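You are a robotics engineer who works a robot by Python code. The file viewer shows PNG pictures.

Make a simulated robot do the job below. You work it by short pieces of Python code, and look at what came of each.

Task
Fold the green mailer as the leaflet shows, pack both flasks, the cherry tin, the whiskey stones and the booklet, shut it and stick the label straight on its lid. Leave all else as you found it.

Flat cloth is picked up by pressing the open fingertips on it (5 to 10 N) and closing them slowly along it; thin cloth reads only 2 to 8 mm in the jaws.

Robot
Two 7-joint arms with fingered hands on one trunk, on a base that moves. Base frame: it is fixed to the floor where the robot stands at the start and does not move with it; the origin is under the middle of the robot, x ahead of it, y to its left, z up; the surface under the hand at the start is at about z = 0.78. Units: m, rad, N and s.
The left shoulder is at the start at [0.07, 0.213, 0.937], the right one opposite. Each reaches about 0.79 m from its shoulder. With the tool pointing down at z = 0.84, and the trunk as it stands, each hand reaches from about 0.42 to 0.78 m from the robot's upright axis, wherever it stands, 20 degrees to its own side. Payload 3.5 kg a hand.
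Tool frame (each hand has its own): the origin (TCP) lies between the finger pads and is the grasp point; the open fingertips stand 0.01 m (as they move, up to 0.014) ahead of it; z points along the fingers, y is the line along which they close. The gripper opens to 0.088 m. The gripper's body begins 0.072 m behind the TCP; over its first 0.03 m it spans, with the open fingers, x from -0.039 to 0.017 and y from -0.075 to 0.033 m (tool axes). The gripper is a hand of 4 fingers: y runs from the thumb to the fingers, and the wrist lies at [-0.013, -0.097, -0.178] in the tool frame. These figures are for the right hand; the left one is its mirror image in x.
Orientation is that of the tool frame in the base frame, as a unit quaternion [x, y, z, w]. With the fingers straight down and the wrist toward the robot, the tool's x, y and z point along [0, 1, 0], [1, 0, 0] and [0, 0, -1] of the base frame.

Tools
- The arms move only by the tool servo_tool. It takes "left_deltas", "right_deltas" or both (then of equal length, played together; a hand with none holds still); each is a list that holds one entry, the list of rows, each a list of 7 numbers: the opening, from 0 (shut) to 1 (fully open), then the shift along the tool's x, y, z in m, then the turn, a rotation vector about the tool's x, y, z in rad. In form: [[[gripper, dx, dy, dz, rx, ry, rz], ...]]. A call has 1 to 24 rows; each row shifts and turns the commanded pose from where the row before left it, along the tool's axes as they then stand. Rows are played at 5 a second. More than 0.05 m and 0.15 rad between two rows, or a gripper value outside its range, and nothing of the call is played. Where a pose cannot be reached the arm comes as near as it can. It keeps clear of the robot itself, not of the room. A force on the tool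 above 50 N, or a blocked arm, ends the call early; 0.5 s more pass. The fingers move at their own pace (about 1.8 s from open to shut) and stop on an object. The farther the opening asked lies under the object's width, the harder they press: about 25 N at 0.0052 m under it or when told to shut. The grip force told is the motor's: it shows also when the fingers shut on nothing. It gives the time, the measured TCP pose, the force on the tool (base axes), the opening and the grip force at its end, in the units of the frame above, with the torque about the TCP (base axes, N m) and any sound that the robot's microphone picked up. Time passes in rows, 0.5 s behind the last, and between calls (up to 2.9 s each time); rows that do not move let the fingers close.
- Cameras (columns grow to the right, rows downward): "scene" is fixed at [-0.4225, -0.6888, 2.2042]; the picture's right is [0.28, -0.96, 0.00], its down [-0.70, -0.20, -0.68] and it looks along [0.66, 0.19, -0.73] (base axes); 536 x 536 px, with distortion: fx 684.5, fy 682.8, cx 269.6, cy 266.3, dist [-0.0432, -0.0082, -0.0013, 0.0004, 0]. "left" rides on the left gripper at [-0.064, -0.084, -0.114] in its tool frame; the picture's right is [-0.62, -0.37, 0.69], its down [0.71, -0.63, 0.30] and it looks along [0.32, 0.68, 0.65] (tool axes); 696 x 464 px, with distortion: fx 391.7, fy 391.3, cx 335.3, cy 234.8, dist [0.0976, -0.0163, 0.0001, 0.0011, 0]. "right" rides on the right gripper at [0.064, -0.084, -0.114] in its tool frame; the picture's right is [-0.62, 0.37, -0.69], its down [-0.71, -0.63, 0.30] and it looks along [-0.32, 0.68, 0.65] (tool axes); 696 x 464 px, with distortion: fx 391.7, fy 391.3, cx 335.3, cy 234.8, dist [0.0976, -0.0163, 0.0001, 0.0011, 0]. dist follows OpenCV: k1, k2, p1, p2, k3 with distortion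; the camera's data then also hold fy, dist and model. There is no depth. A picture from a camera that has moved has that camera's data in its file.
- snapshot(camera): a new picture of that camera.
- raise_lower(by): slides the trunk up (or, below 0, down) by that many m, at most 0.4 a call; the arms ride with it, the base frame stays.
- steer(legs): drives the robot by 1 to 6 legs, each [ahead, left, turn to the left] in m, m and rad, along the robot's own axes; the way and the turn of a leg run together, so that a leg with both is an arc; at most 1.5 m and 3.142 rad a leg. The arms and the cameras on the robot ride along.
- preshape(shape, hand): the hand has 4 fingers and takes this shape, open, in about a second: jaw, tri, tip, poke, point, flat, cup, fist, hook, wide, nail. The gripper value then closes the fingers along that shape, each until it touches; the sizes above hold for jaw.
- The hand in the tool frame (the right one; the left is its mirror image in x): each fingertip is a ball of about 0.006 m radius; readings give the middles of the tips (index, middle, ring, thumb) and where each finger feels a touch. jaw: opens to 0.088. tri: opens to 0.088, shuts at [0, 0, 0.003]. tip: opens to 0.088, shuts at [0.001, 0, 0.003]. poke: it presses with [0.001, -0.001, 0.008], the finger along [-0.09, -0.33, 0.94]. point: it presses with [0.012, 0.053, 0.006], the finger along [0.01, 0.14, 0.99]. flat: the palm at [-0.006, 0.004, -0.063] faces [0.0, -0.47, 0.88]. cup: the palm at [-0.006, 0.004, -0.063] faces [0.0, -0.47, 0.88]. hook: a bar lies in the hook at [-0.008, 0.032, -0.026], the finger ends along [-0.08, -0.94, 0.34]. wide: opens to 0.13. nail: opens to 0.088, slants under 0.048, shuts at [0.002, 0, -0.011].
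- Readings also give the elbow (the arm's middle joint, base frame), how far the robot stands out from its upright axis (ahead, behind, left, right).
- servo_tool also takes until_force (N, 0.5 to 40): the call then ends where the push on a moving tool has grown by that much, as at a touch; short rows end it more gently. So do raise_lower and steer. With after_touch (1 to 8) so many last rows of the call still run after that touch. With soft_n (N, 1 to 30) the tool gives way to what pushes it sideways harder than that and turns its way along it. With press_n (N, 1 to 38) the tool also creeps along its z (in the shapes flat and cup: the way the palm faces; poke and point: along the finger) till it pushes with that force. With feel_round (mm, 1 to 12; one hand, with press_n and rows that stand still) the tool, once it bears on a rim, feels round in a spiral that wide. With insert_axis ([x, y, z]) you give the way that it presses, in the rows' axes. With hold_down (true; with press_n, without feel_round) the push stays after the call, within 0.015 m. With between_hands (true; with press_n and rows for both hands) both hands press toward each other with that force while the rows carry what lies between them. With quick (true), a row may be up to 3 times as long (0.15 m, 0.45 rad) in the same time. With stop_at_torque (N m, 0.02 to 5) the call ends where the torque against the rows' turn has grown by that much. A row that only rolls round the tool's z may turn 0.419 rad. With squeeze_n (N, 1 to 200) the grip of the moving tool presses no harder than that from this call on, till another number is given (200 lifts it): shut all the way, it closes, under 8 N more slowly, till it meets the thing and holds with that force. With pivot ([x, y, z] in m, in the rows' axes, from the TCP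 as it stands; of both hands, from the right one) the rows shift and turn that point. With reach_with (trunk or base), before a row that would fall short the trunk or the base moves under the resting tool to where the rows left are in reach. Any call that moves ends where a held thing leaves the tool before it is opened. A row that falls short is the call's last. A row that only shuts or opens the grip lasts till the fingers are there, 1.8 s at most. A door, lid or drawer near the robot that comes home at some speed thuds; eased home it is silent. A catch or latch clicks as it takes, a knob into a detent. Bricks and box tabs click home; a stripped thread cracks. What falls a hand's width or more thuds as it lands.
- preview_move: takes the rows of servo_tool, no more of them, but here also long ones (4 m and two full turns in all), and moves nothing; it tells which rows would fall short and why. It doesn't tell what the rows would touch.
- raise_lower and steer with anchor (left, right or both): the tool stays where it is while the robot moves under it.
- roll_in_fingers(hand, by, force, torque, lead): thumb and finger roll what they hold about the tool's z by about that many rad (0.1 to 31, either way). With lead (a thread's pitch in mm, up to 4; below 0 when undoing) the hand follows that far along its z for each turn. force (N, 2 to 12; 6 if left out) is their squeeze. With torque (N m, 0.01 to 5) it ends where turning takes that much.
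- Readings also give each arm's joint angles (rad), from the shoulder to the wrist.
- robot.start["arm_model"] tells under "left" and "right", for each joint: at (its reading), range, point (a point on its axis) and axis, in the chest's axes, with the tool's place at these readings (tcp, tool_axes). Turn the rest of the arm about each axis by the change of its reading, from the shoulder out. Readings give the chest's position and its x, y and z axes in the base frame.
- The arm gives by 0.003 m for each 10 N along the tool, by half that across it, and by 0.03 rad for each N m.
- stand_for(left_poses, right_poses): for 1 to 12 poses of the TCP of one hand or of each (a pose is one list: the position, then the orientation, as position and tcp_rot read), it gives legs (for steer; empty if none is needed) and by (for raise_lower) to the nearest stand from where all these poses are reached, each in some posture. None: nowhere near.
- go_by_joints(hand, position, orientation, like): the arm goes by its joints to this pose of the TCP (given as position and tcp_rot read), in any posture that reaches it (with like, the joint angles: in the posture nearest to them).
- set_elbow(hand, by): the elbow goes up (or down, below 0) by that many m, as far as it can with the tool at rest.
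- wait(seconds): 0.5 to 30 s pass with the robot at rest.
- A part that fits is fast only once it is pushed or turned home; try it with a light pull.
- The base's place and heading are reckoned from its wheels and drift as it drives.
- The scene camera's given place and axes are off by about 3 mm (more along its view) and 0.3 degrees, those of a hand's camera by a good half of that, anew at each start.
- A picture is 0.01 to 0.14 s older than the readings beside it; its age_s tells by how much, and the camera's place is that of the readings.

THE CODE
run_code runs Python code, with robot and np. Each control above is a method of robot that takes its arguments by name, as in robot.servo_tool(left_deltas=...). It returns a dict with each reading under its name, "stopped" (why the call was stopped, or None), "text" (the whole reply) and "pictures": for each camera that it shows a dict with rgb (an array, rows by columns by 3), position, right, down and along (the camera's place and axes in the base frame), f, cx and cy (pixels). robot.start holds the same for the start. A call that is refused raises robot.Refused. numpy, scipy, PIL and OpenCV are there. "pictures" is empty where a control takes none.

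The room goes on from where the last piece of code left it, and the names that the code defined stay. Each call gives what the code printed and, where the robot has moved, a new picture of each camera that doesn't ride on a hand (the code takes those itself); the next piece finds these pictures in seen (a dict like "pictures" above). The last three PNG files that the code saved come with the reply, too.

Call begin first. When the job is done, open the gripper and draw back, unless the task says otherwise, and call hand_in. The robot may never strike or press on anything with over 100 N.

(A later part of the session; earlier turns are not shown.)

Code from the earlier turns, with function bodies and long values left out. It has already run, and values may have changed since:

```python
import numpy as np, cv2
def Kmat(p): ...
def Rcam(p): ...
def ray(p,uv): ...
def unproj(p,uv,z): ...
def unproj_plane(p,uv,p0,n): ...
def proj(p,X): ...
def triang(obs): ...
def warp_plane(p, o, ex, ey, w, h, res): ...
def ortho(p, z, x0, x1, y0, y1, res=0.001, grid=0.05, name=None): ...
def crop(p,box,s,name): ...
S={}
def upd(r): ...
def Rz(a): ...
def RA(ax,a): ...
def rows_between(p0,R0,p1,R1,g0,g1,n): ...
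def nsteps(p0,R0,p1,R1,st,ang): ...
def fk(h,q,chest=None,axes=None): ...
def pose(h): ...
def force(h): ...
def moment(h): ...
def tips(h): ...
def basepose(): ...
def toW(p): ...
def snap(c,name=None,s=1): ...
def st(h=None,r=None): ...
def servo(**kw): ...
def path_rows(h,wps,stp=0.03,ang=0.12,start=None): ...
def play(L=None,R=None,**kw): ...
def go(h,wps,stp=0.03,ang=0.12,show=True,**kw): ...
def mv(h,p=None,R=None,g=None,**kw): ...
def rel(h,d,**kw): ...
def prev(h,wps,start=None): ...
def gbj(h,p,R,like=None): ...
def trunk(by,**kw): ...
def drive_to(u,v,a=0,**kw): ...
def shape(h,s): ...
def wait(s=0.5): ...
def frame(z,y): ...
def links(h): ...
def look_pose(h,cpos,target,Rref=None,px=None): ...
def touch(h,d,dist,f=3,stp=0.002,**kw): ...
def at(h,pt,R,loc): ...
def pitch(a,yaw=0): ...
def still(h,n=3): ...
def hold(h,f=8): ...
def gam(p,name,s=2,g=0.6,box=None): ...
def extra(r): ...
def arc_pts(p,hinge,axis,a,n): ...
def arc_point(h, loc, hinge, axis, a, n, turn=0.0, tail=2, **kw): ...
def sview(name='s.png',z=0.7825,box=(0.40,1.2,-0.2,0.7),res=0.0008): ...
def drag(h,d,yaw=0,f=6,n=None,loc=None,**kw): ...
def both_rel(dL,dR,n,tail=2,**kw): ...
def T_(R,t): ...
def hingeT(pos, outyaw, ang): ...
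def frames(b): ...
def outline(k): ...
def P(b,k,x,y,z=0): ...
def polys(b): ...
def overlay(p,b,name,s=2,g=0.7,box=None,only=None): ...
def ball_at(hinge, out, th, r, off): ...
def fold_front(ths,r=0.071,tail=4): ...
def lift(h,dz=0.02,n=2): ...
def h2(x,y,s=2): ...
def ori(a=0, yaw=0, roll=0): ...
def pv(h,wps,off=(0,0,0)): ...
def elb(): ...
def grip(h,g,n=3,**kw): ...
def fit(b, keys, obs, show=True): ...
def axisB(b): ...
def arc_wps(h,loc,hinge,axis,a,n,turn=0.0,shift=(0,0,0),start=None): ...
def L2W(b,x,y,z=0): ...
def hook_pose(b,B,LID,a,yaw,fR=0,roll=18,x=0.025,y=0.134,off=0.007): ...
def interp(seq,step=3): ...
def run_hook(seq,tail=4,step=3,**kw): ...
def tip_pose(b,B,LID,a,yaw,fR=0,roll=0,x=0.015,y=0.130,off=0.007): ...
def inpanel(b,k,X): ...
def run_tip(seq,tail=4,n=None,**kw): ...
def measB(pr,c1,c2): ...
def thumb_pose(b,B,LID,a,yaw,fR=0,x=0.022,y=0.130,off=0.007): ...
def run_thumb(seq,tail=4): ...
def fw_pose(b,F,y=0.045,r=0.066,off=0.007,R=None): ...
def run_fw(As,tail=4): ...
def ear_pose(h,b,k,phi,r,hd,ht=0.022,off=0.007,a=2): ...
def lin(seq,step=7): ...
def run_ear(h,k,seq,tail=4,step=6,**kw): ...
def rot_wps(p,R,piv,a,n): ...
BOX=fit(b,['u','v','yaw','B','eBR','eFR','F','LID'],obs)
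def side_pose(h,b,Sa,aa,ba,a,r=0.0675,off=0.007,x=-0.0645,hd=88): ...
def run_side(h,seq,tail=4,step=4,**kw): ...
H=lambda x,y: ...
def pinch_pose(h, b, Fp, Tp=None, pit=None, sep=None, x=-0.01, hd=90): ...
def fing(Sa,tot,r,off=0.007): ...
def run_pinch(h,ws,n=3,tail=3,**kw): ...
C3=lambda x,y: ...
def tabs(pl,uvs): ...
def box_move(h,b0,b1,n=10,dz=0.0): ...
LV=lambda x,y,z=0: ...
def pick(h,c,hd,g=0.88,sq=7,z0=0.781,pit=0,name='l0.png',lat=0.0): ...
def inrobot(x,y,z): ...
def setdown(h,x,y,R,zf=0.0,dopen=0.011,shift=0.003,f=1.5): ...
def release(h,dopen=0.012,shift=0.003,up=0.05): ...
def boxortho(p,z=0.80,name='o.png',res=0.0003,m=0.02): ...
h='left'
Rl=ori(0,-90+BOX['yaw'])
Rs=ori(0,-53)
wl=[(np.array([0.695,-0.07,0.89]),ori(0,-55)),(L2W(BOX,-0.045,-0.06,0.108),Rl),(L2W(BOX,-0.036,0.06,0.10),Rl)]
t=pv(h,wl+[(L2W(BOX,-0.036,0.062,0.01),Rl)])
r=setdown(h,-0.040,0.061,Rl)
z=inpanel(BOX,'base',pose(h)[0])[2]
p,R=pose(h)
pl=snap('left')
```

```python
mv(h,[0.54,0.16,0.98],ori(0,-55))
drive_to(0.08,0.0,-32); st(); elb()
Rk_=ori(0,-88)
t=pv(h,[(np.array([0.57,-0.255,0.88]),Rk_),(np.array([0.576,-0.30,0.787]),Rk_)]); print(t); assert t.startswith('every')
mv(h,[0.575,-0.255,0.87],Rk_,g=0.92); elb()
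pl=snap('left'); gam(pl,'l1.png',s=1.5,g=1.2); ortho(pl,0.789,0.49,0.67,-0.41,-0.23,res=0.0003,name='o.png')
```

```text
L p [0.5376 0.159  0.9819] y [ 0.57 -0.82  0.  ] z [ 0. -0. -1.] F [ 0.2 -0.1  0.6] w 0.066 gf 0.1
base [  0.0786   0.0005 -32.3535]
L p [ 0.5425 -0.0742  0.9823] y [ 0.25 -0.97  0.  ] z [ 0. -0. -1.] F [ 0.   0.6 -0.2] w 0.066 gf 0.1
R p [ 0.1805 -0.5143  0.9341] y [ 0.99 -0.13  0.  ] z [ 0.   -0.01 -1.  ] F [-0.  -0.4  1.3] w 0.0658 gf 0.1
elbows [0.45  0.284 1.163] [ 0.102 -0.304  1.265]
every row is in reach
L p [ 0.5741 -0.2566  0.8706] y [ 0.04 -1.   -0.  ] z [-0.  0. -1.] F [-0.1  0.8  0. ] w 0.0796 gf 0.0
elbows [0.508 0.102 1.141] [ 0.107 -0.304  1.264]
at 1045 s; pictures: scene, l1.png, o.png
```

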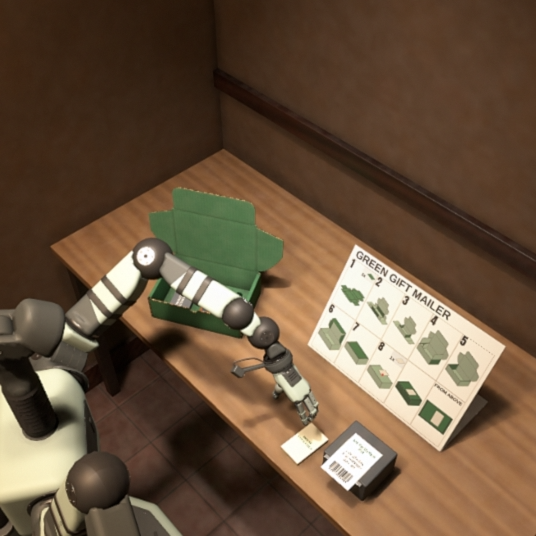

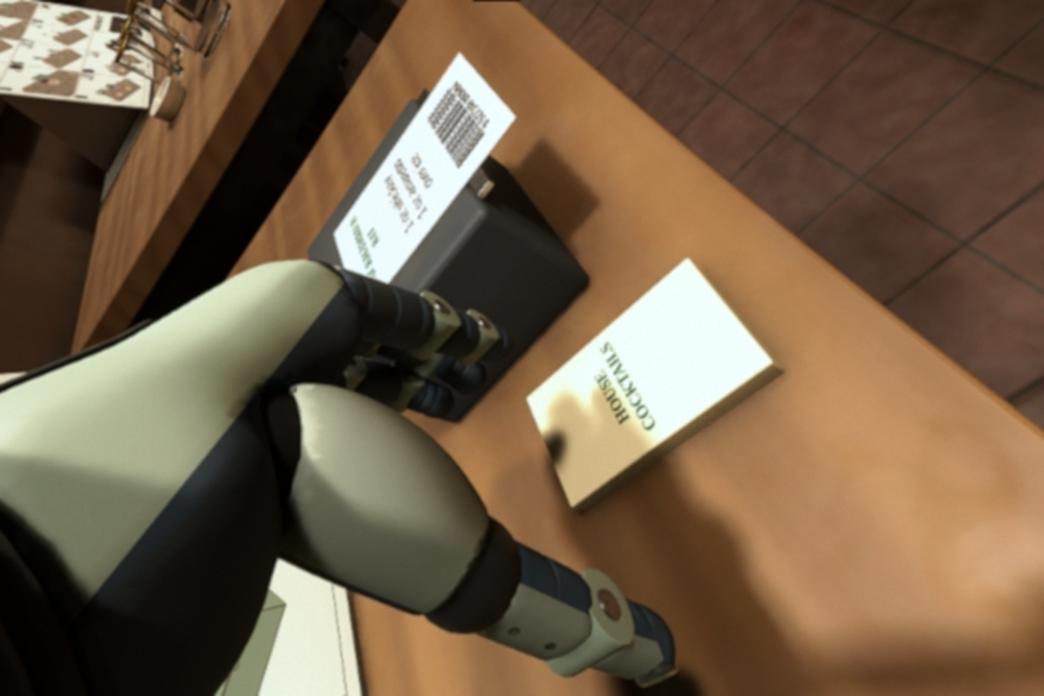

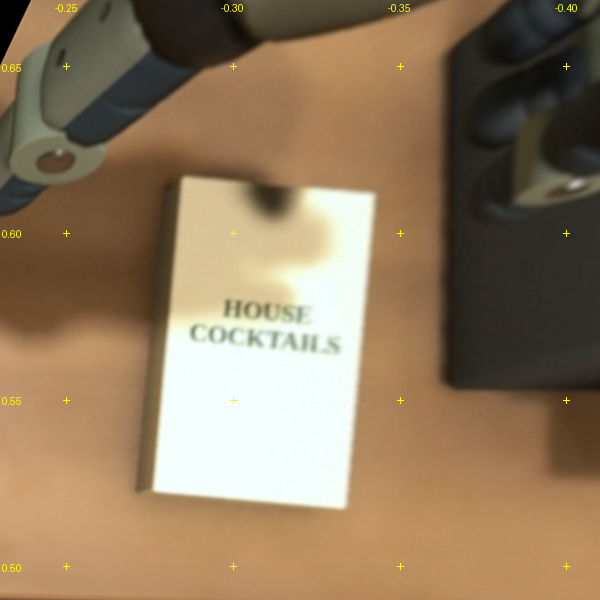

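```python
Rk_=ori(0,-95.3)
mv(h,[0.5645,-0.300,0.85],Rk_,g=0.82); mv(h,[0.5645,-0.3055,0.825],Rk_,stp=0.008,until_force=2); print(tips(h))
pl=snap('left'); gam(pl,'l1.png',s=1.3,g=1.0)
pick(h,(0.5645,-0.3060),-95.3,g=0.82,sq=7)
rel(h,[0,0.004,0.02],stp=0.005); wait(1.0); st(h)
pl=snap('left'); gam(pl,'l2.png',s=1.3,g=1.0)
```

```text
L p [ 0.5672 -0.3001  0.8498] y [-0.09 -1.    0.  ] z [ 0. -0. -1.] F [ 0.5  0.4 -0.8] w 0.0718 gf 0.0
L p [ 0.5625 -0.3047  0.8251] y [-0.09 -1.    0.  ] z [ 0.01 -0.   -1.  ] F [-0.9  0.7  0.1] w 0.0721 gf 0.1
[[ 0.5538 -0.345   0.8219]
 [ 0.5674 -0.3475  0.8222]
 [ 0.5822 -0.3499  0.8245]
 [ 0.5661 -0.2619  0.8227]]
  STOPPED: stopped in row 10 (left hand): the force on the tool changed by as much as was asked; the commanded pose now lies on the
   L touch M[ 0.566 -0.349  0.78 ]
L p [ 0.5654 -0.3057  0.7897] y [-0.09 -1.   -0.  ] z [ 0.  0. -1.] F [-0.7 -0.8  0.6] w 0.0718 gf 0.0
[[ 0.5566 -0.346   0.7865]
 [ 0.5701 -0.3485  0.7867]
 [ 0.5849 -0.3511  0.7889]
 [ 0.5693 -0.263   0.7873]]
   L mF [ 0.01 -0.3   0.62] | L touch I[ 0.558 -0.334  0.787] M[ 0.571 -0.338  0.784] R[ 0.586 -0.336  0.79 ] T[ 0.567 -0.278  0.788] | R mF [ 0.   -0.36 -0.01]
L p [ 0.5654 -0.306   0.7902] y [-0.09 -1.    0.  ] z [ 0.01 -0.   -1.  ] F [-0.3 -0.1  0. ] w 0.055 gf 6.8
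[[ 0.5574 -0.3381  0.7871]
 [ 0.5711 -0.3396  0.7879]
 [ 0.585  -0.3411  0.7894]
 [ 0.567  -0.2719  0.787 ]]
   L touch I[ 0.56  -0.331  0.807] M[ 0.574 -0.332  0.807] R[ 0.587 -0.332  0.808] T[ 0.57  -0.274  0.806]
L p [ 0.5675 -0.3024  0.8091] y [-0.09 -1.    0.  ] z [ 0. -0. -1.] F [ 0.   0.4 -0.4] w 0.0534 gf 6.9
   L mF [-0.11  0.23 -0.43] | L touch I[ 0.56  -0.331  0.805] M[ 0.574 -0.332  0.806] R[ 0.588 -0.332  0.807] T[ 0.57  -0.274  0.806] | R mF [-0.22 -0.02  0.16]
L p [ 0.5675 -0.3024  0.8087] y [-0.09 -1.    0.  ] z [ 0. -0. -1.] F [-0.4 -0.3 -0.5] w 0.0534 gf 6.9
at 1057 s; pictures: scene, l1.png, l0.png, l2.png
```

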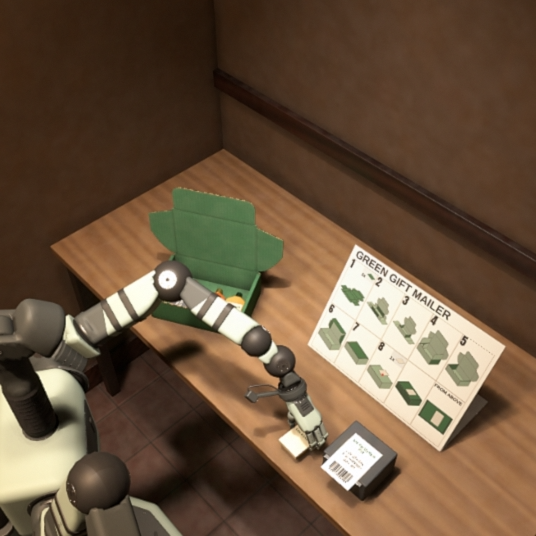

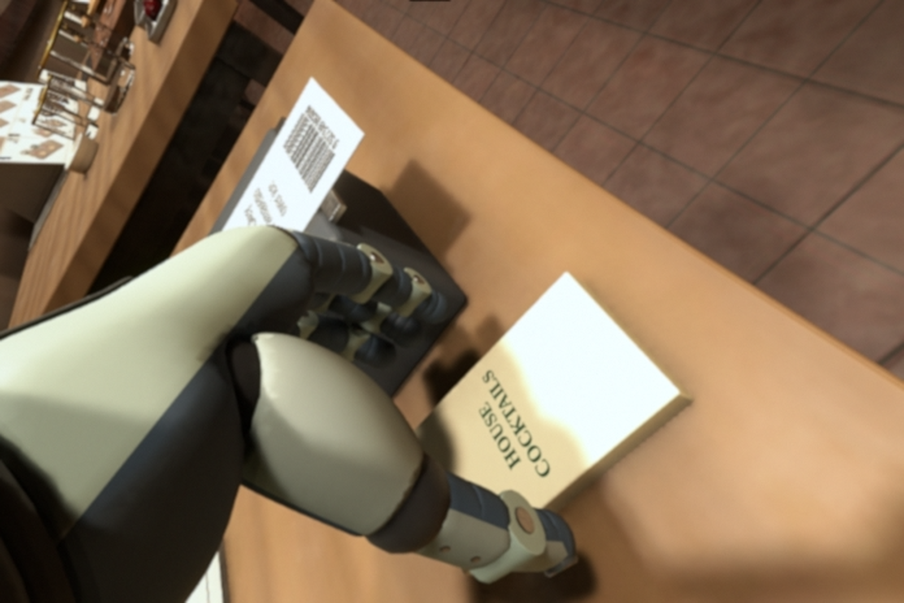

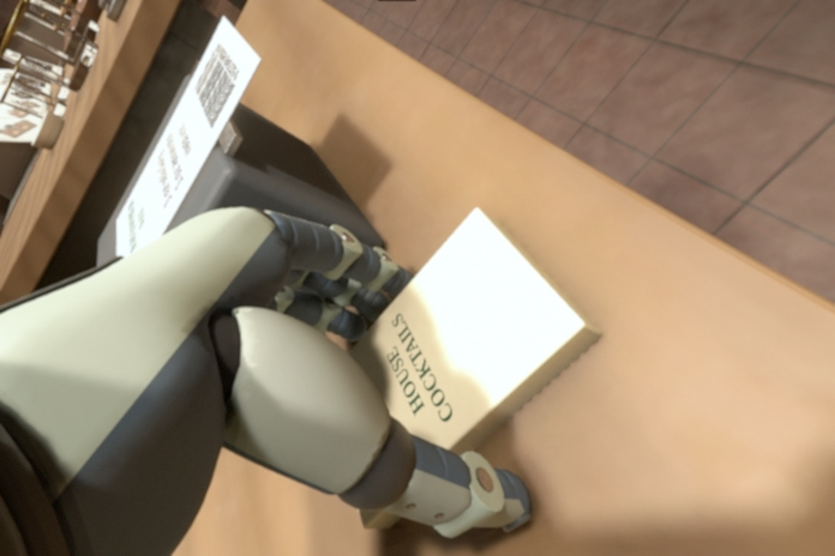

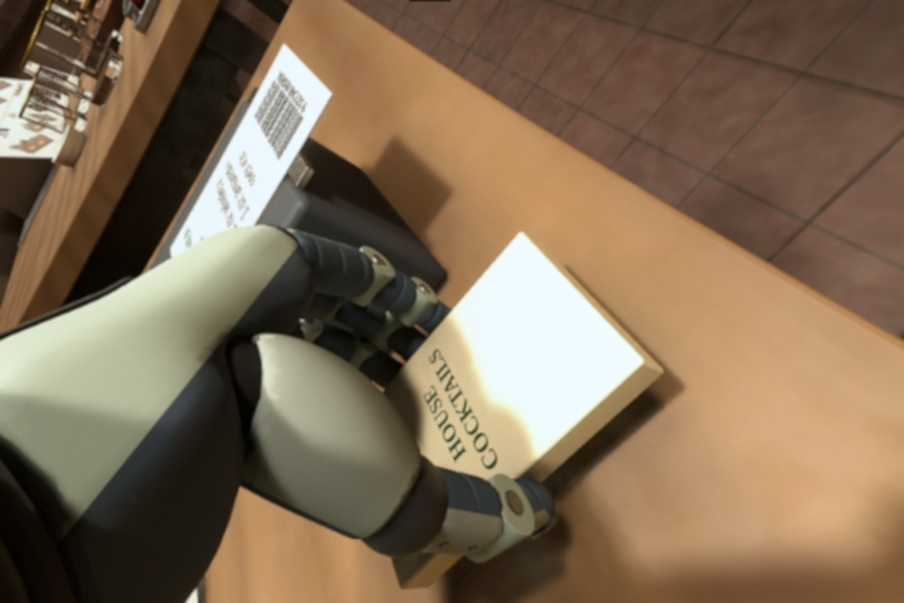

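```python
wl=[(np.array([0.585,-0.12,0.815]),ori(0,-80)),(np.array([0.62,-0.05,0.885]),ori(0,-70)),(L2W(BOX,-0.012,-0.04,0.104),Rl)]
t=pv(h,wl+[(L2W(BOX,-0.012,-0.04,0.025),Rl)]); assert t.startswith('every'),t
r=go(h,wl,stp=0.015,ang=0.08); assert not r['stopped']; elb()
pl=snap('left'); overlay(pl,BOX,'l1.png',s=1.5)
```

```text
L touch I[ 0.609 -0.109  0.852] M[ 0.622 -0.104  0.852] R[ 0.636 -0.1    0.853] T[ 0.599 -0.051  0.853]
   L touch I[0.706 0.1   0.885] M[0.717 0.106 0.885] R[0.731 0.114 0.887] T[0.683 0.153 0.884]
L p [0.6967 0.1273 0.888 ] y [ 0.47 -0.88 -0.  ] z [-0.  0. -1.] F [ 0.2 -0.3 -1.3] w 0.0559 gf 6.5
elbows [0.447 0.359 1.051] [ 0.103 -0.304  1.269]
at 1065 s; pictures: scene, l1.png
```

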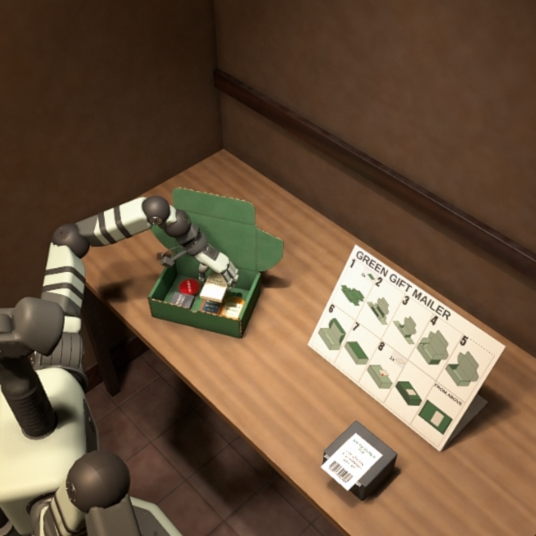

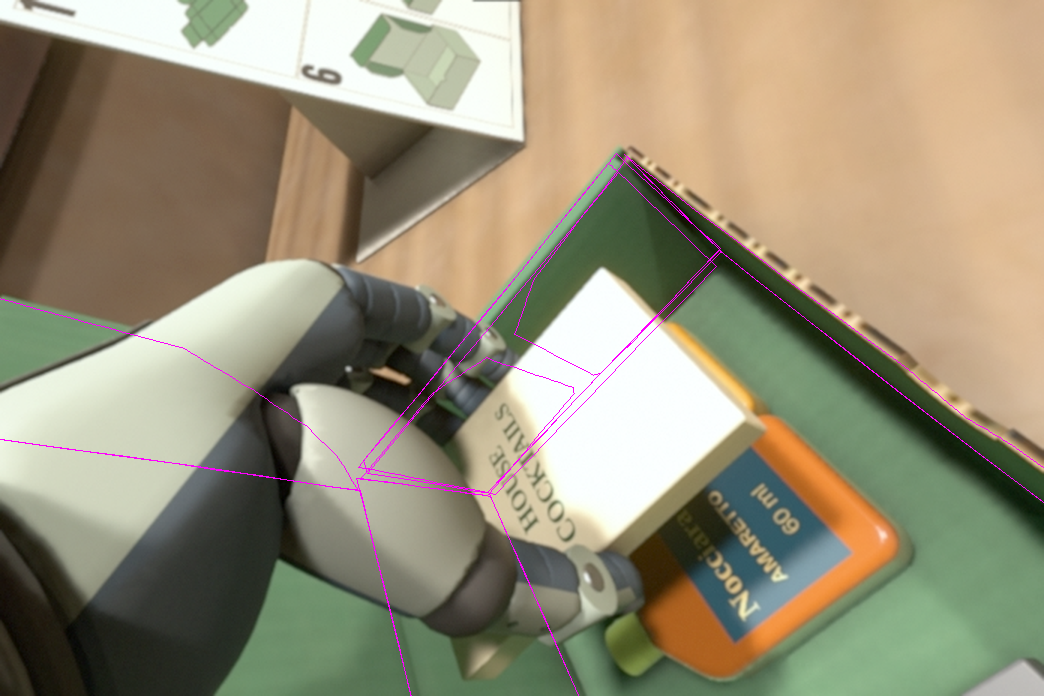

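```python
r=mv(h,L2W(BOX,-0.010,-0.044,0.055),Rl,stp=0.008,until_force=2); assert not r['stopped']
r=setdown(h,-0.010,-0.044,Rl,zf=0.019,f=1.2)
z=inpanel(BOX,'base',pose(h)[0])[2]; print(z); assert z<0.036
release(h,dopen=0.012,shift=0.0,up=0.04)
p,R=pose(h); go(h,[(p+LV(0,0,0.05),R),(np.array([0.56,0.13,0.98]),ori(0,-55))]); elb()
drive_to(0.07,0.08,5); st(); elb()
pl=snap('left'); overlay(pl,BOX,'l1.png',s=1.3)
```

```text
L touch I[0.71  0.1   0.831] M[0.723 0.106 0.83 ] R[0.735 0.113 0.832] T[0.688 0.152 0.831]
L p [0.701  0.1269 0.8337] y [ 0.47 -0.88  0.  ] z [ 0. -0. -1.] F [ 0.8  0.6 -0.3] w 0.0559 gf 7.1
   L touch I[0.709 0.097 0.822] M[0.721 0.103 0.821] R[0.733 0.112 0.823] T[0.685 0.15  0.822]
L p [0.6993 0.125  0.8248] y [ 0.48 -0.88  0.  ] z [-0. -0. -1.] F [-0.2 -0.4  0. ] w 0.0559 gf 7.1
   L touch I[0.71  0.096 0.816] M[0.722 0.103 0.817] R[0.734 0.111 0.819] T[0.687 0.15  0.816]
  STOPPED: stopped in row 9 (left hand): the force on the tool changed by as much as was asked; the commanded pose now lies on the 
   L touch I[0.712 0.097 0.81 ] M[0.724 0.104 0.809] R[0.736 0.111 0.812] T[0.689 0.151 0.81 ]
L p [0.7022 0.1249 0.8131] y [ 0.47 -0.88 -0.  ] z [-0.  0. -1.] F [-1.1 -0.1 -0.1] w 0.0557 gf 6.6
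tips [array([-0.014, -0.078,  0.028]), array([ 0.   , -0.078,  0.028]), array([ 0.014, -0.079,  0.03 ]), array([-0.008, -0.011,  0.028])]
0.03110000000000024
L p [0.7018 0.125  0.8132] y [ 0.47 -0.88 -0.  ] z [-0.  0. -1.] F [ 0.1 -0.2 -0.3] w 0.0686 gf 0.0
   L mF [0.13 0.05 0.22] | R mF [0.11 0.16 0.32]
L p [0.7018 0.125  0.8131] y [ 0.47 -0.88 -0.  ] z [-0.  0. -1.] F [-0.2 -0.4 -0.4] w 0.0687 gf 0.1
L p [0.6994 0.1254 0.8539] y [ 0.47 -0.88 -0.  ] z [-0.  0. -1.] F [ 0.5 -0.2  0. ] w 0.0687 gf 0.0
   left hand out of reach, approached as far as the arm can: row 5 (row 5: joint 1, 5 at its end (1 is at the shoulder); short by 0.016 m and 0.017 rad)
L p [0.6454 0.1254 0.9334] y [ 0.51 -0.86 -0.  ] z [-0. -0. -1.] F [-0.1 -0.2  0.7] w 0.0687 gf 0.0
elbows [0.434 0.375 1.045] [ 0.103 -0.304  1.269]
base [0.0701 0.0803 6.2066]
L p [0.4357 0.5297 0.9335] y [ 0.93 -0.36 -0.  ] z [-0. -0. -1.] F [ 0.6 -0.4 -0.2] w 0.0687 gf 0.1
R p [ 0.4695 -0.261   0.9341] y [0.86 0.52 0.  ] z [ 0. -0. -1.] F [ 0.7 -0.4  0.2] w 0.0658 gf 0.1
elbows [0.116 0.589 1.041] [ 0.282 -0.145  1.268]
at 1080 s; pictures: scene, l1.png
```

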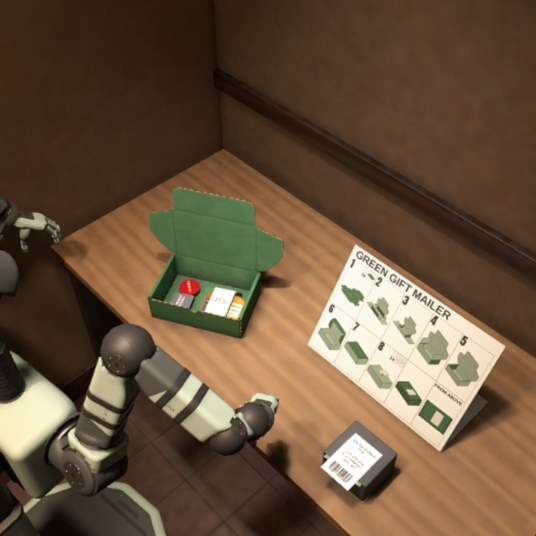

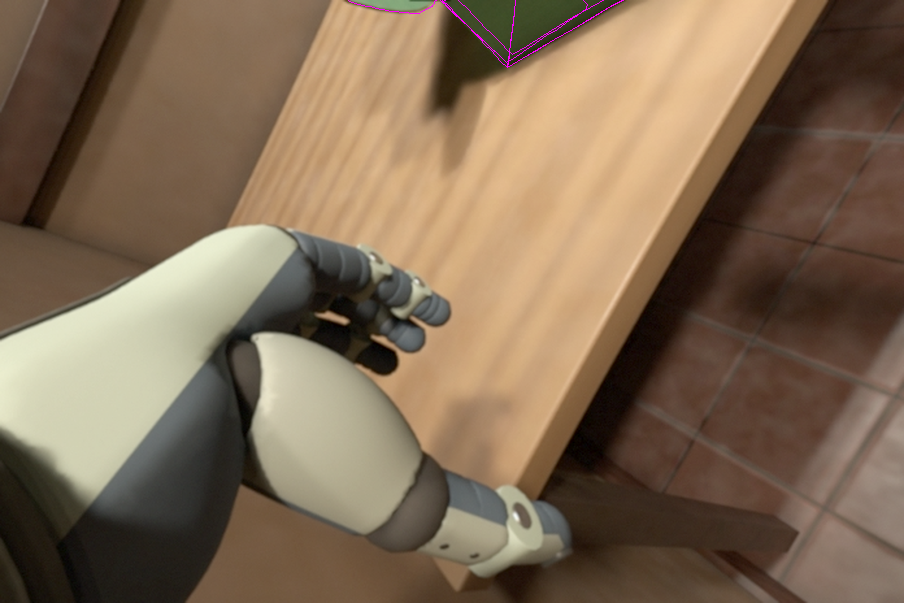

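```python
print(S['left_joint angles'],S['right_joint angles'],robot.start['left_joint angles'],robot.start['right_joint angles'])
w=[(np.array([0.52,0.36,0.97]),ori(0,-10))]
t=pv('left',w); print(t)
if t.startswith('every'): go('left',w,stp=0.02)
elb(); print(S['left_joint angles'])
```

```text
[2.95, 1.454, 0.801, 1.824, 1.468, -0.342, -1.597] [2.777, 0.024, -1.22, 2.128, -1.187, -0.461, -0.843] [2.965, 0.492, 0.489, 1.759, 0.806, -0.518, -0.461] [2.964, 0.501, 0.668, 2.227, 0.822, -0.246, -0.051]
every row is in reach
L p [0.5199 0.3596 0.9727] y [ 0.98 -0.17  0.01] z [ 0.01  0.   -1.  ] F [ 0.2 -0.3  0.1] w 0.0687 gf 0.0
elbows [0.204 0.53  1.156] [ 0.282 -0.145  1.268]
[2.621, 0.925, 1.04, 1.99, 1.15, -0.234, -0.75]
at 1082 s; pictures: scene
```

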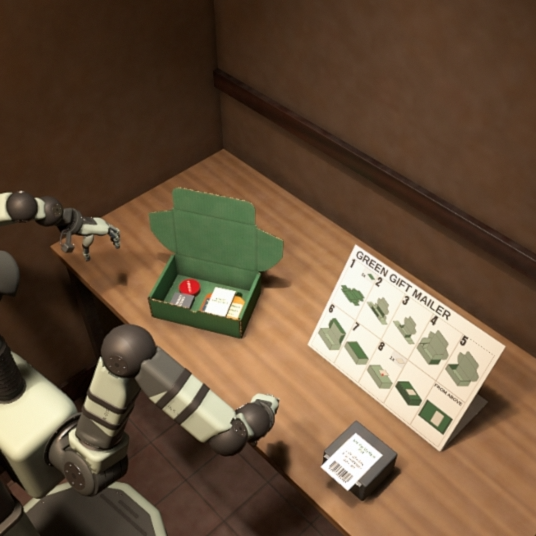

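```python
w=[(np.array([0.50,-0.25,1.02]),ori(0,25))]
t=pv('right',w); print(t); assert t.startswith('every')
go('right',w); elb()
gbj('right',np.array([0.52,-0.22,1.03]),ori(0,25),like=robot.start['right_joint angles']); elb(); print(S['right_joint angles'])
```

```text
every row is in reach
R p [ 0.4971 -0.2473  1.0232] y [ 0.91  0.42 -0.  ] z [-0. -0. -1.] F [ 0.6 -0.1 -0.1] w 0.0658 gf 0.0
elbows [0.206 0.53  1.16 ] [ 0.247 -0.124  1.278]
R p [ 0.5201 -0.2202  1.0309] y [0.91 0.42 0.  ] z [ 0. -0. -1.] F [-0.1  0.1  0. ] w 0.0658 gf 0.0
elbows [0.203 0.531 1.157] [ 0.227 -0.377  1.128]
[2.985, 1.148, 0.895, 1.824, 1.442, -0.466, -1.222]
at 1088 s; pictures: scene
```

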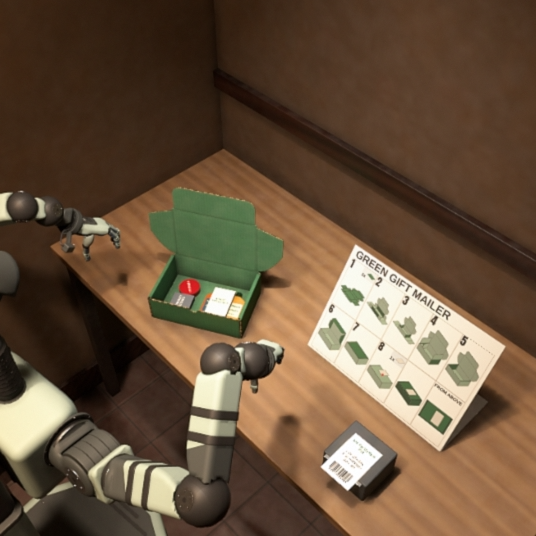

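```python
drive_to(0.10,0.03,20); trunk(0.10); st(); elb()
h='right'
def tuck_pose(b,B,LID,T,lead=0,r=0.056,y=-0.03,up=0.0):
    c=dict(b,B=B,LID=LID,T=T); R=ori(B-90+LID+T+lead,b['yaw'])
    return at(h,P(c,'T',r+up,y),R,[0,0,0.003]),R
seqT=[(87,2,0,0),(89,12,5,5),(89,16,25,5),(88,16,50,0),(87,15,75,-5),(86,15,97,-15)]
ws=[tuck_pose(BOX,87,2,0,0,up=0.045)]+[tuck_pose(BOX,*s_) for s_ in seqT]
for w in ws: print(inpanel(BOX,'base',w[0]),inpanel(BOX,'base',w[0]+w[1].apply([-0.013,-0.097,-0.178])))
print(pv(h,ws))
pl=snap('left'); overlay(pl,BOX,'l1.png',s=1.3); pr=snap('right'); overlay(pr,BOX,'r1.png',s=1.3)
```

```text
base [ 0.0969  0.0331 20.0722]
chest [0.1074, -0.0255, 1.0938]
L p [0.4707 0.4118 1.0729] y [1.   0.07 0.01] z [ 0.01  0.   -1.  ] F [ 0.7 -0.5  0.8] w 0.0687 gf 0.0
R p [ 0.6109 -0.1509  1.1291] y [0.78 0.63 0.  ] z [ 0.  0. -1.] F [-1.2  0.1  0.8] w 0.0658 gf 0.0
elbows [0.119 0.499 1.259] [ 0.368 -0.373  1.234]
[ 0.0909 -0.03    0.3429] [-0.0029 -0.043   0.5225]
[ 0.0902 -0.03    0.2979] [-0.0037 -0.043   0.4775]
[ 0.0365 -0.03    0.2927] [-0.1178 -0.043   0.4241]
[ 0.0041 -0.03    0.2786] [-0.1904 -0.043   0.3358]
[-0.0068 -0.03    0.2601] [-0.2093 -0.043   0.2509]
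[-0.0058 -0.03    0.2387] [-0.1956 -0.043   0.1675]
[ 0.0009 -0.03    0.2184] [-0.1718 -0.043   0.1122]
right hand would fall short: row 7 (row 7: joint 6 at its end (1 is at the shoulder); short by 0.008 m and 0.07 rad; another posture of the arm reaches the last pose; with reach_with the robot looks for a place from which the rows
at 1091 s; pictures: scene, l1.png, r1.png
```

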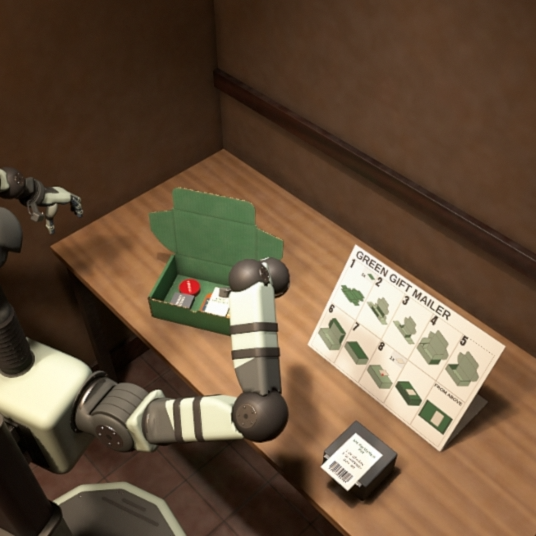

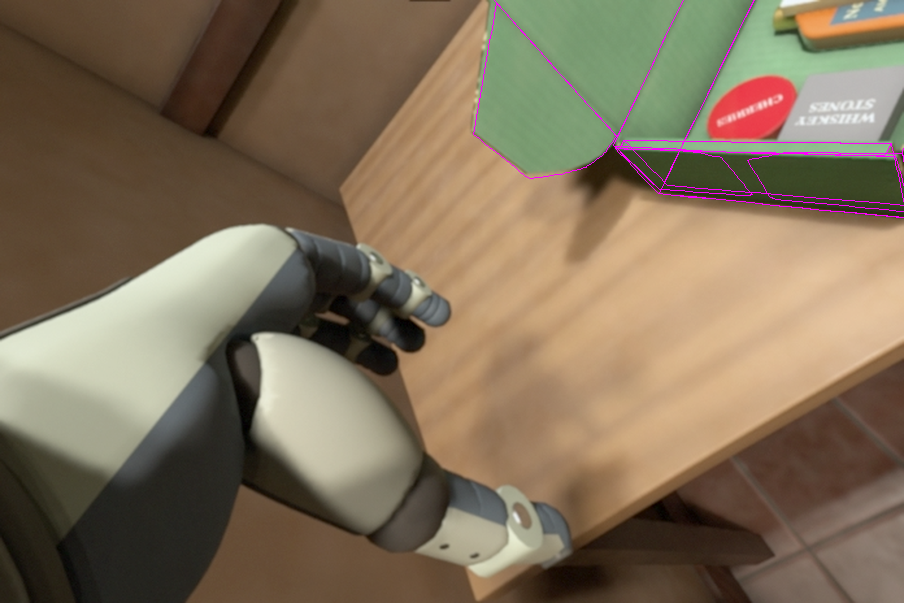

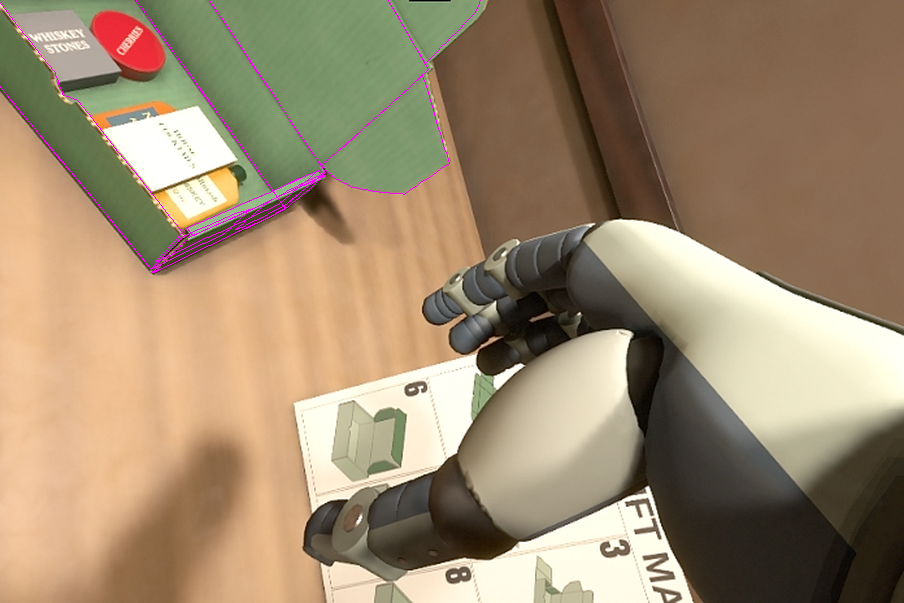

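```python
for dz in (-0.04,-0.07): print(dz,pv(h,ws,(0,0,dz))[:150])
pk,Rk=look_pose('left',L2W(BOX,-0.20,0.27,0.27),L2W(BOX,0.03,0,0.19),ori(35,-15),px=(430,150))
print(pk,inpanel(BOX,'base',pk),pk+Rk.apply([0.013,-0.097,-0.178]),Rk.as_matrix().T)
for dz in (0,-0.05): print(pv('left',[(pk,Rk)],(0,0,dz)))
```

```text
-0.04 right hand would fall short: row 1 (row 1: the arm is stretched; short by 0.006 m and 0.0 rad; another posture of the arm reaches the last pose; with 
-0.07 right hand would fall short: row 1 (row 1: the arm is stretched; short by 0.021 m and 0.017 rad; another posture of the arm reaches the last pose; wit
[0.5303 0.3194 1.0012] [-0.0671  0.2075  0.2192] [0.3703 0.4009 1.0963] [[ 0.3749  0.9267 -0.0264]
 [ 0.7799 -0.2999  0.5494]
 [ 0.5012 -0.2266 -0.8352]]
every row is in reach
every row is in reach
at 1091 s; pictures: scene
```

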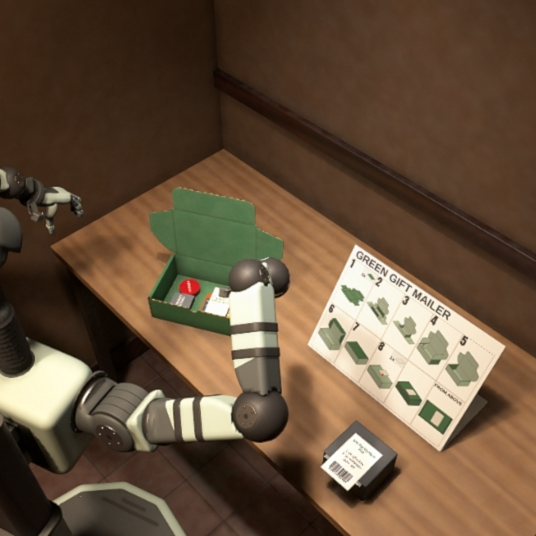

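```python
go('left',[(pk,Rk,0.3)]); elb()
p0,R0=ws[0]
wl=[(p0+LV(-0.09,-0.03,0.01),R0,0.6),(p0,R0)]
t=pv(h,[w[:2] for w in wl]); assert t.startswith('every'),t
go(h,wl); mv(h,p0,R0); elb()
pl=snap('left'); overlay(pl,BOX,'l0.png',s=1.3)
mv(h,ws[1][0],R0,stp=0.008,until_force=1.5)
trunk(-0.045,anchor='both'); mv(h,ws[1][0],R0); elb()
print(pv(h,ws[2:]))
pl=snap('left'); overlay(pl,BOX,'l1.png',s=1.3); pr=snap('right'); overlay(pr,BOX,'r1.png',s=1.3)
```

```text
L p [0.5317 0.3182 1.    ] y [ 0.78 -0.3   0.55] z [ 0.5  -0.22 -0.83] F [ 0.1 -0.2 -0.9] w 0.0259 gf 0.1
elbows [0.124 0.542 1.159] [ 0.366 -0.375  1.228]
R p [0.7806 0.1866 1.1248] y [ 0.88  0.47 -0.02] z [-0.02 -0.01 -1.  ] F [ 0.2 -0.7  0.3] w 0.0528 gf 0.0
R p [0.7825 0.1846 1.1258] y [ 0.88  0.47 -0.02] z [-0.01 -0.01 -1.  ] F [-0.3 -0.3  0.7] w 0.0528 gf 0.1
elbows [0.121 0.544 1.156] [0.464 0.007 1.221]
R p [0.783  0.1859 1.0791] y [ 0.88  0.47 -0.02] z [-0.02 -0.   -1.  ] F [0.2 0.  0.2] w 0.0528 gf 0.0
chest [0.1075, -0.0222, 1.0503]
R p [0.7824 0.1843 1.0794] y [ 0.88  0.48 -0.02] z [-0.02 -0.   -1.  ] F [-0.6 -0.1  0.4] w 0.0528 gf 0.1
elbows [0.113 0.541 1.132] [0.463 0.001 1.187]
every row is in reach
at 1104 s; pictures: scene, l0.png, l1.png, r1.png
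```

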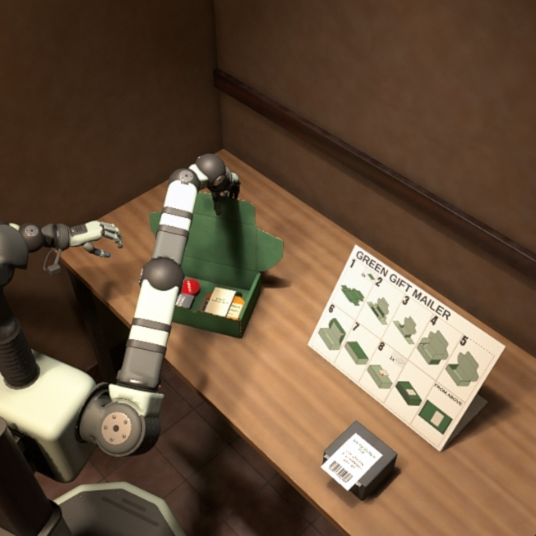

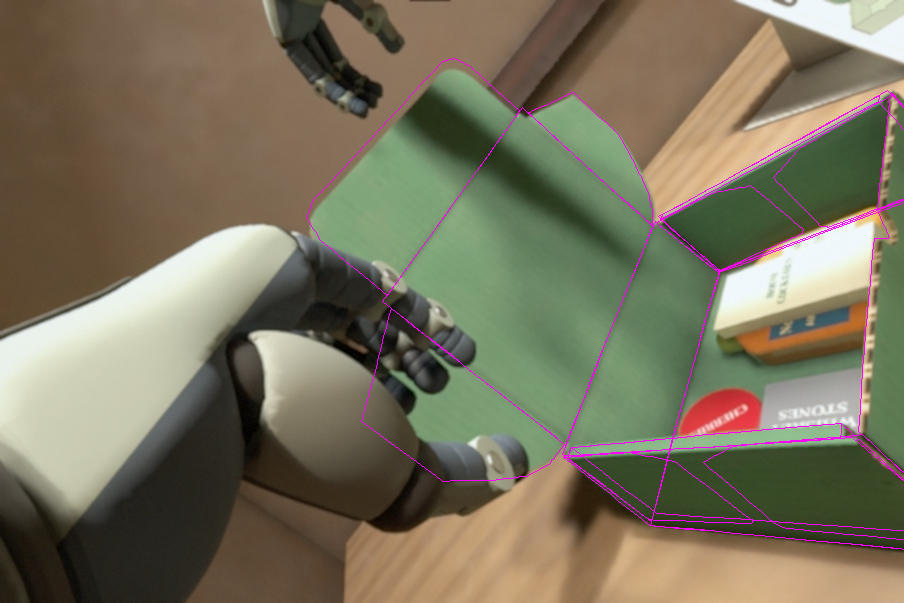

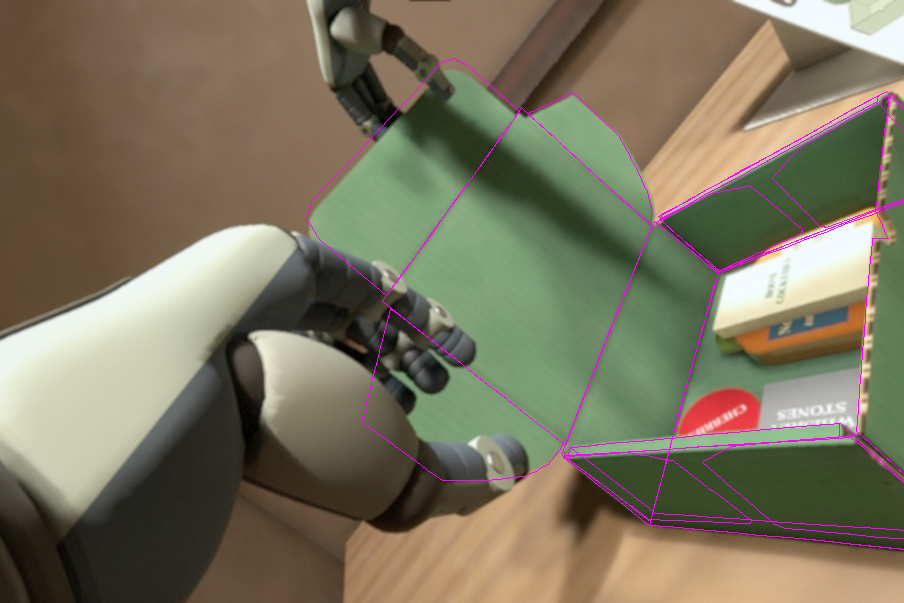

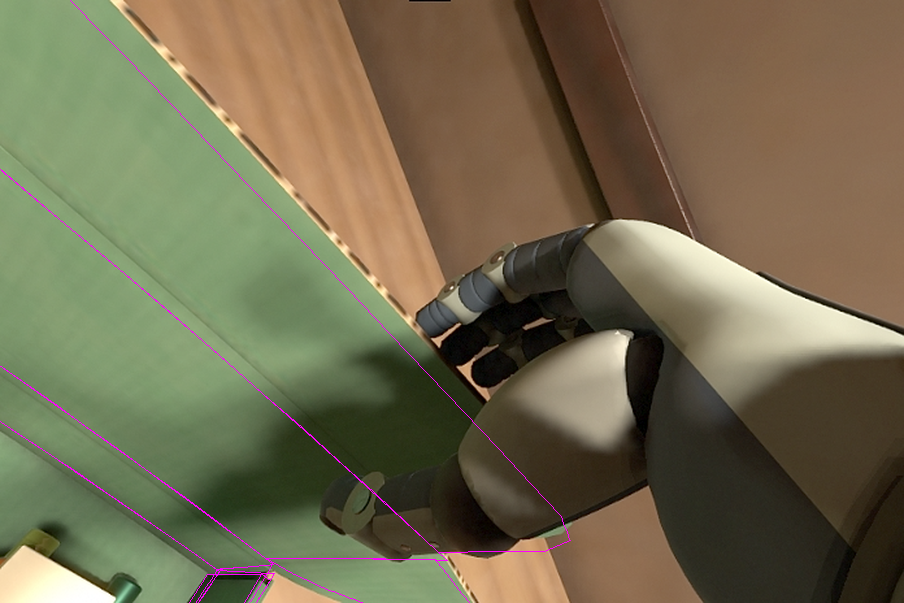

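```python
def run_seq(h,fn,seq,step,tail=3,idx=None,**kw):
    ss=[]
    for a_,b_ in zip(seq[:-1],seq[1:]):
        a_=np.array(a_,float); b_=np.array(b_,float); n=int(np.ceil(np.abs(b_-a_).max()/step)) or 1
        ss+=[a_+(b_-a_)*(i+1)/n for i in range(n)]
    r=play(**{h[0].upper():path_rows(h,[fn(BOX,*s_)+(None,1) for s_ in ss])+still(h,tail)},**kw); st(h); return r
grip(h,0.0,n=3,squeeze_n=22)
seqT=[(87,2,0,0),(89,14,7,8),(89,17,28,5),(88,16,50,0),(87,15,75,-5),(86,15,97,-15)]
run_seq(h,tuck_pose,seqT[:2],3)
pl=snap('left'); overlay(pl,dict(BOX,B=89,LID=14,T=7),'l0.png',s=1.3)
run_seq(h,tuck_pose,seqT[1:3],3); print(moment(h))
pl=snap('left'); overlay(pl,dict(BOX,B=89,LID=17,T=28),'l1.png',s=1.3)
```

```text
L mF [-0.16 -0.05  0.03] | R mF [ 0.35 -0.16  0.16] | R touch I[0.778 0.189 1.076] M[0.783 0.178 1.076] R[0.791 0.163 1.078] T[0.777 0.182 1.076]
R p [0.7823 0.1843 1.079 ] y [ 0.88  0.48 -0.01] z [-0.02 -0.   -1.  ] F [ 1.3 -0.9 -1. ] w 0.0002 gf 22.3
   L mF [0.37 0.09 0.38] | R mF [ 0.42 -1.11  0.8 ] | R touch I[0.72  0.159 1.07 ] M[0.727 0.146 1.071] R[0.732 0.132 1.073] T[0.721 0.153 1.069]
R p [0.7224 0.154  1.0734] y [0.78 0.42 0.47] z [ 0.41  0.22 -0.89] F [ 1.1 -1.4  1.2] w 0.0002 gf 21.9
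   L mF [ 0.01 -0.18 -0.01] | R mF [-2.56 -2.37  9.97] | R touch I[0.699 0.148 1.06 ] M[0.706 0.136 1.06 ] R[0.713 0.122 1.063] T[0.701 0.143 1.058]
R p [0.7012 0.1429 1.0626] y [0.57 0.31 0.76] z [ 0.67  0.36 -0.65] F [-3.5 -2.3 11.3] w 0.0002 gf 21.5
[-0.1318  0.0268  0.09  ]
at 1111 s; pictures: scene, l0.png, l1.png
```

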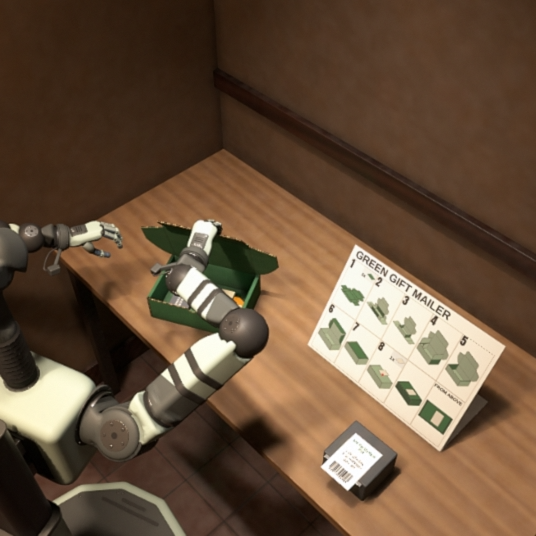

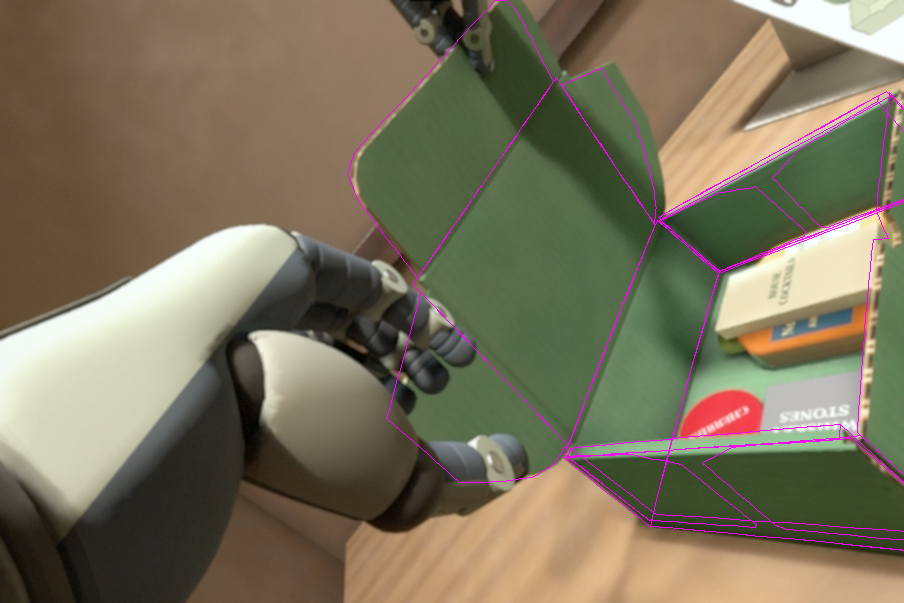

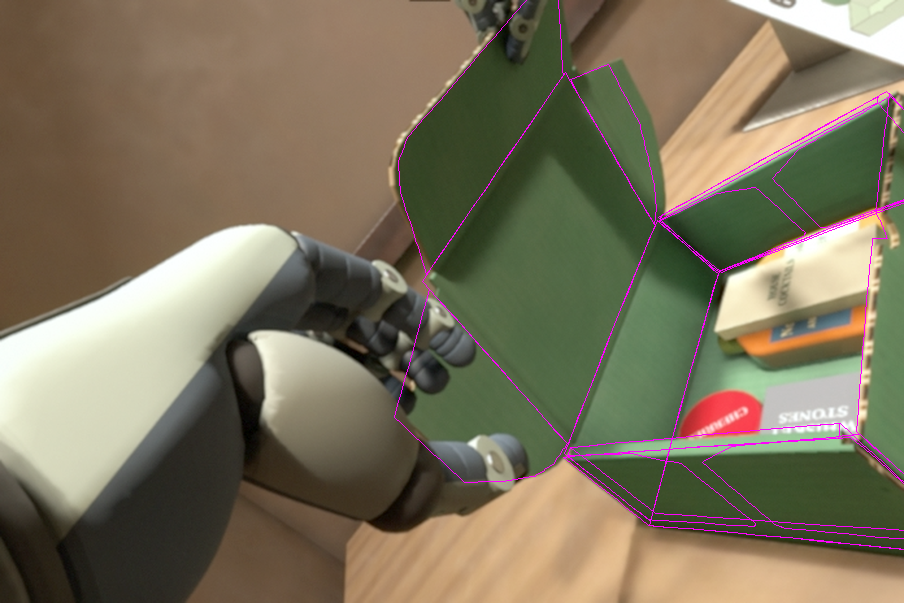

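```python
run_seq(h,tuck_pose,seqT[2:4],3,tail=2)
pl=snap('left'); overlay(pl,dict(BOX,B=88,LID=16,T=50),'l0.png',s=1.3)
run_seq(h,tuck_pose,seqT[3:5],3,tail=2); print(moment(h)); elb()
pl=snap('left'); overlay(pl,dict(BOX,B=87,LID=15,T=75),'l1.png',s=1.3); pr=snap('right'); overlay(pr,dict(BOX,B=87,LID=15,T=75),'r1.png',s=1.3)
```

```text
L mF [-0.03 -0.15 -0.16] | R mF [-1.4  -0.91  6.19] | R touch I[0.695 0.147 1.037] M[0.703 0.133 1.036] R[0.706 0.119 1.038] T[0.694 0.141 1.034]
R p [0.6947 0.1399 1.0385] y [0.39 0.21 0.9 ] z [ 0.79  0.42 -0.44] F [-1.4 -0.7  5.8] w 0.0002 gf 21.9
   L mF [-0.1  -0.05  0.33] | R mF [-2.22  1.08  5.41] | R touch I[0.698 0.146 1.018] M[0.706 0.131 1.019] R[0.708 0.118 1.018] T[0.699 0.14  1.015]
R p [0.6976 0.1386 1.02  ] y [0.12 0.07 0.99] z [ 0.88  0.46 -0.14] F [-2.1  1.2  5.3] w 0.0002 gf 22.3
[-0.0613 -0.1521  0.05  ]
elbows [0.116 0.54  1.128] [0.426 0.027 1.21 ]
at 1116 s; pictures: scene, l0.png, l1.png, r1.png
```

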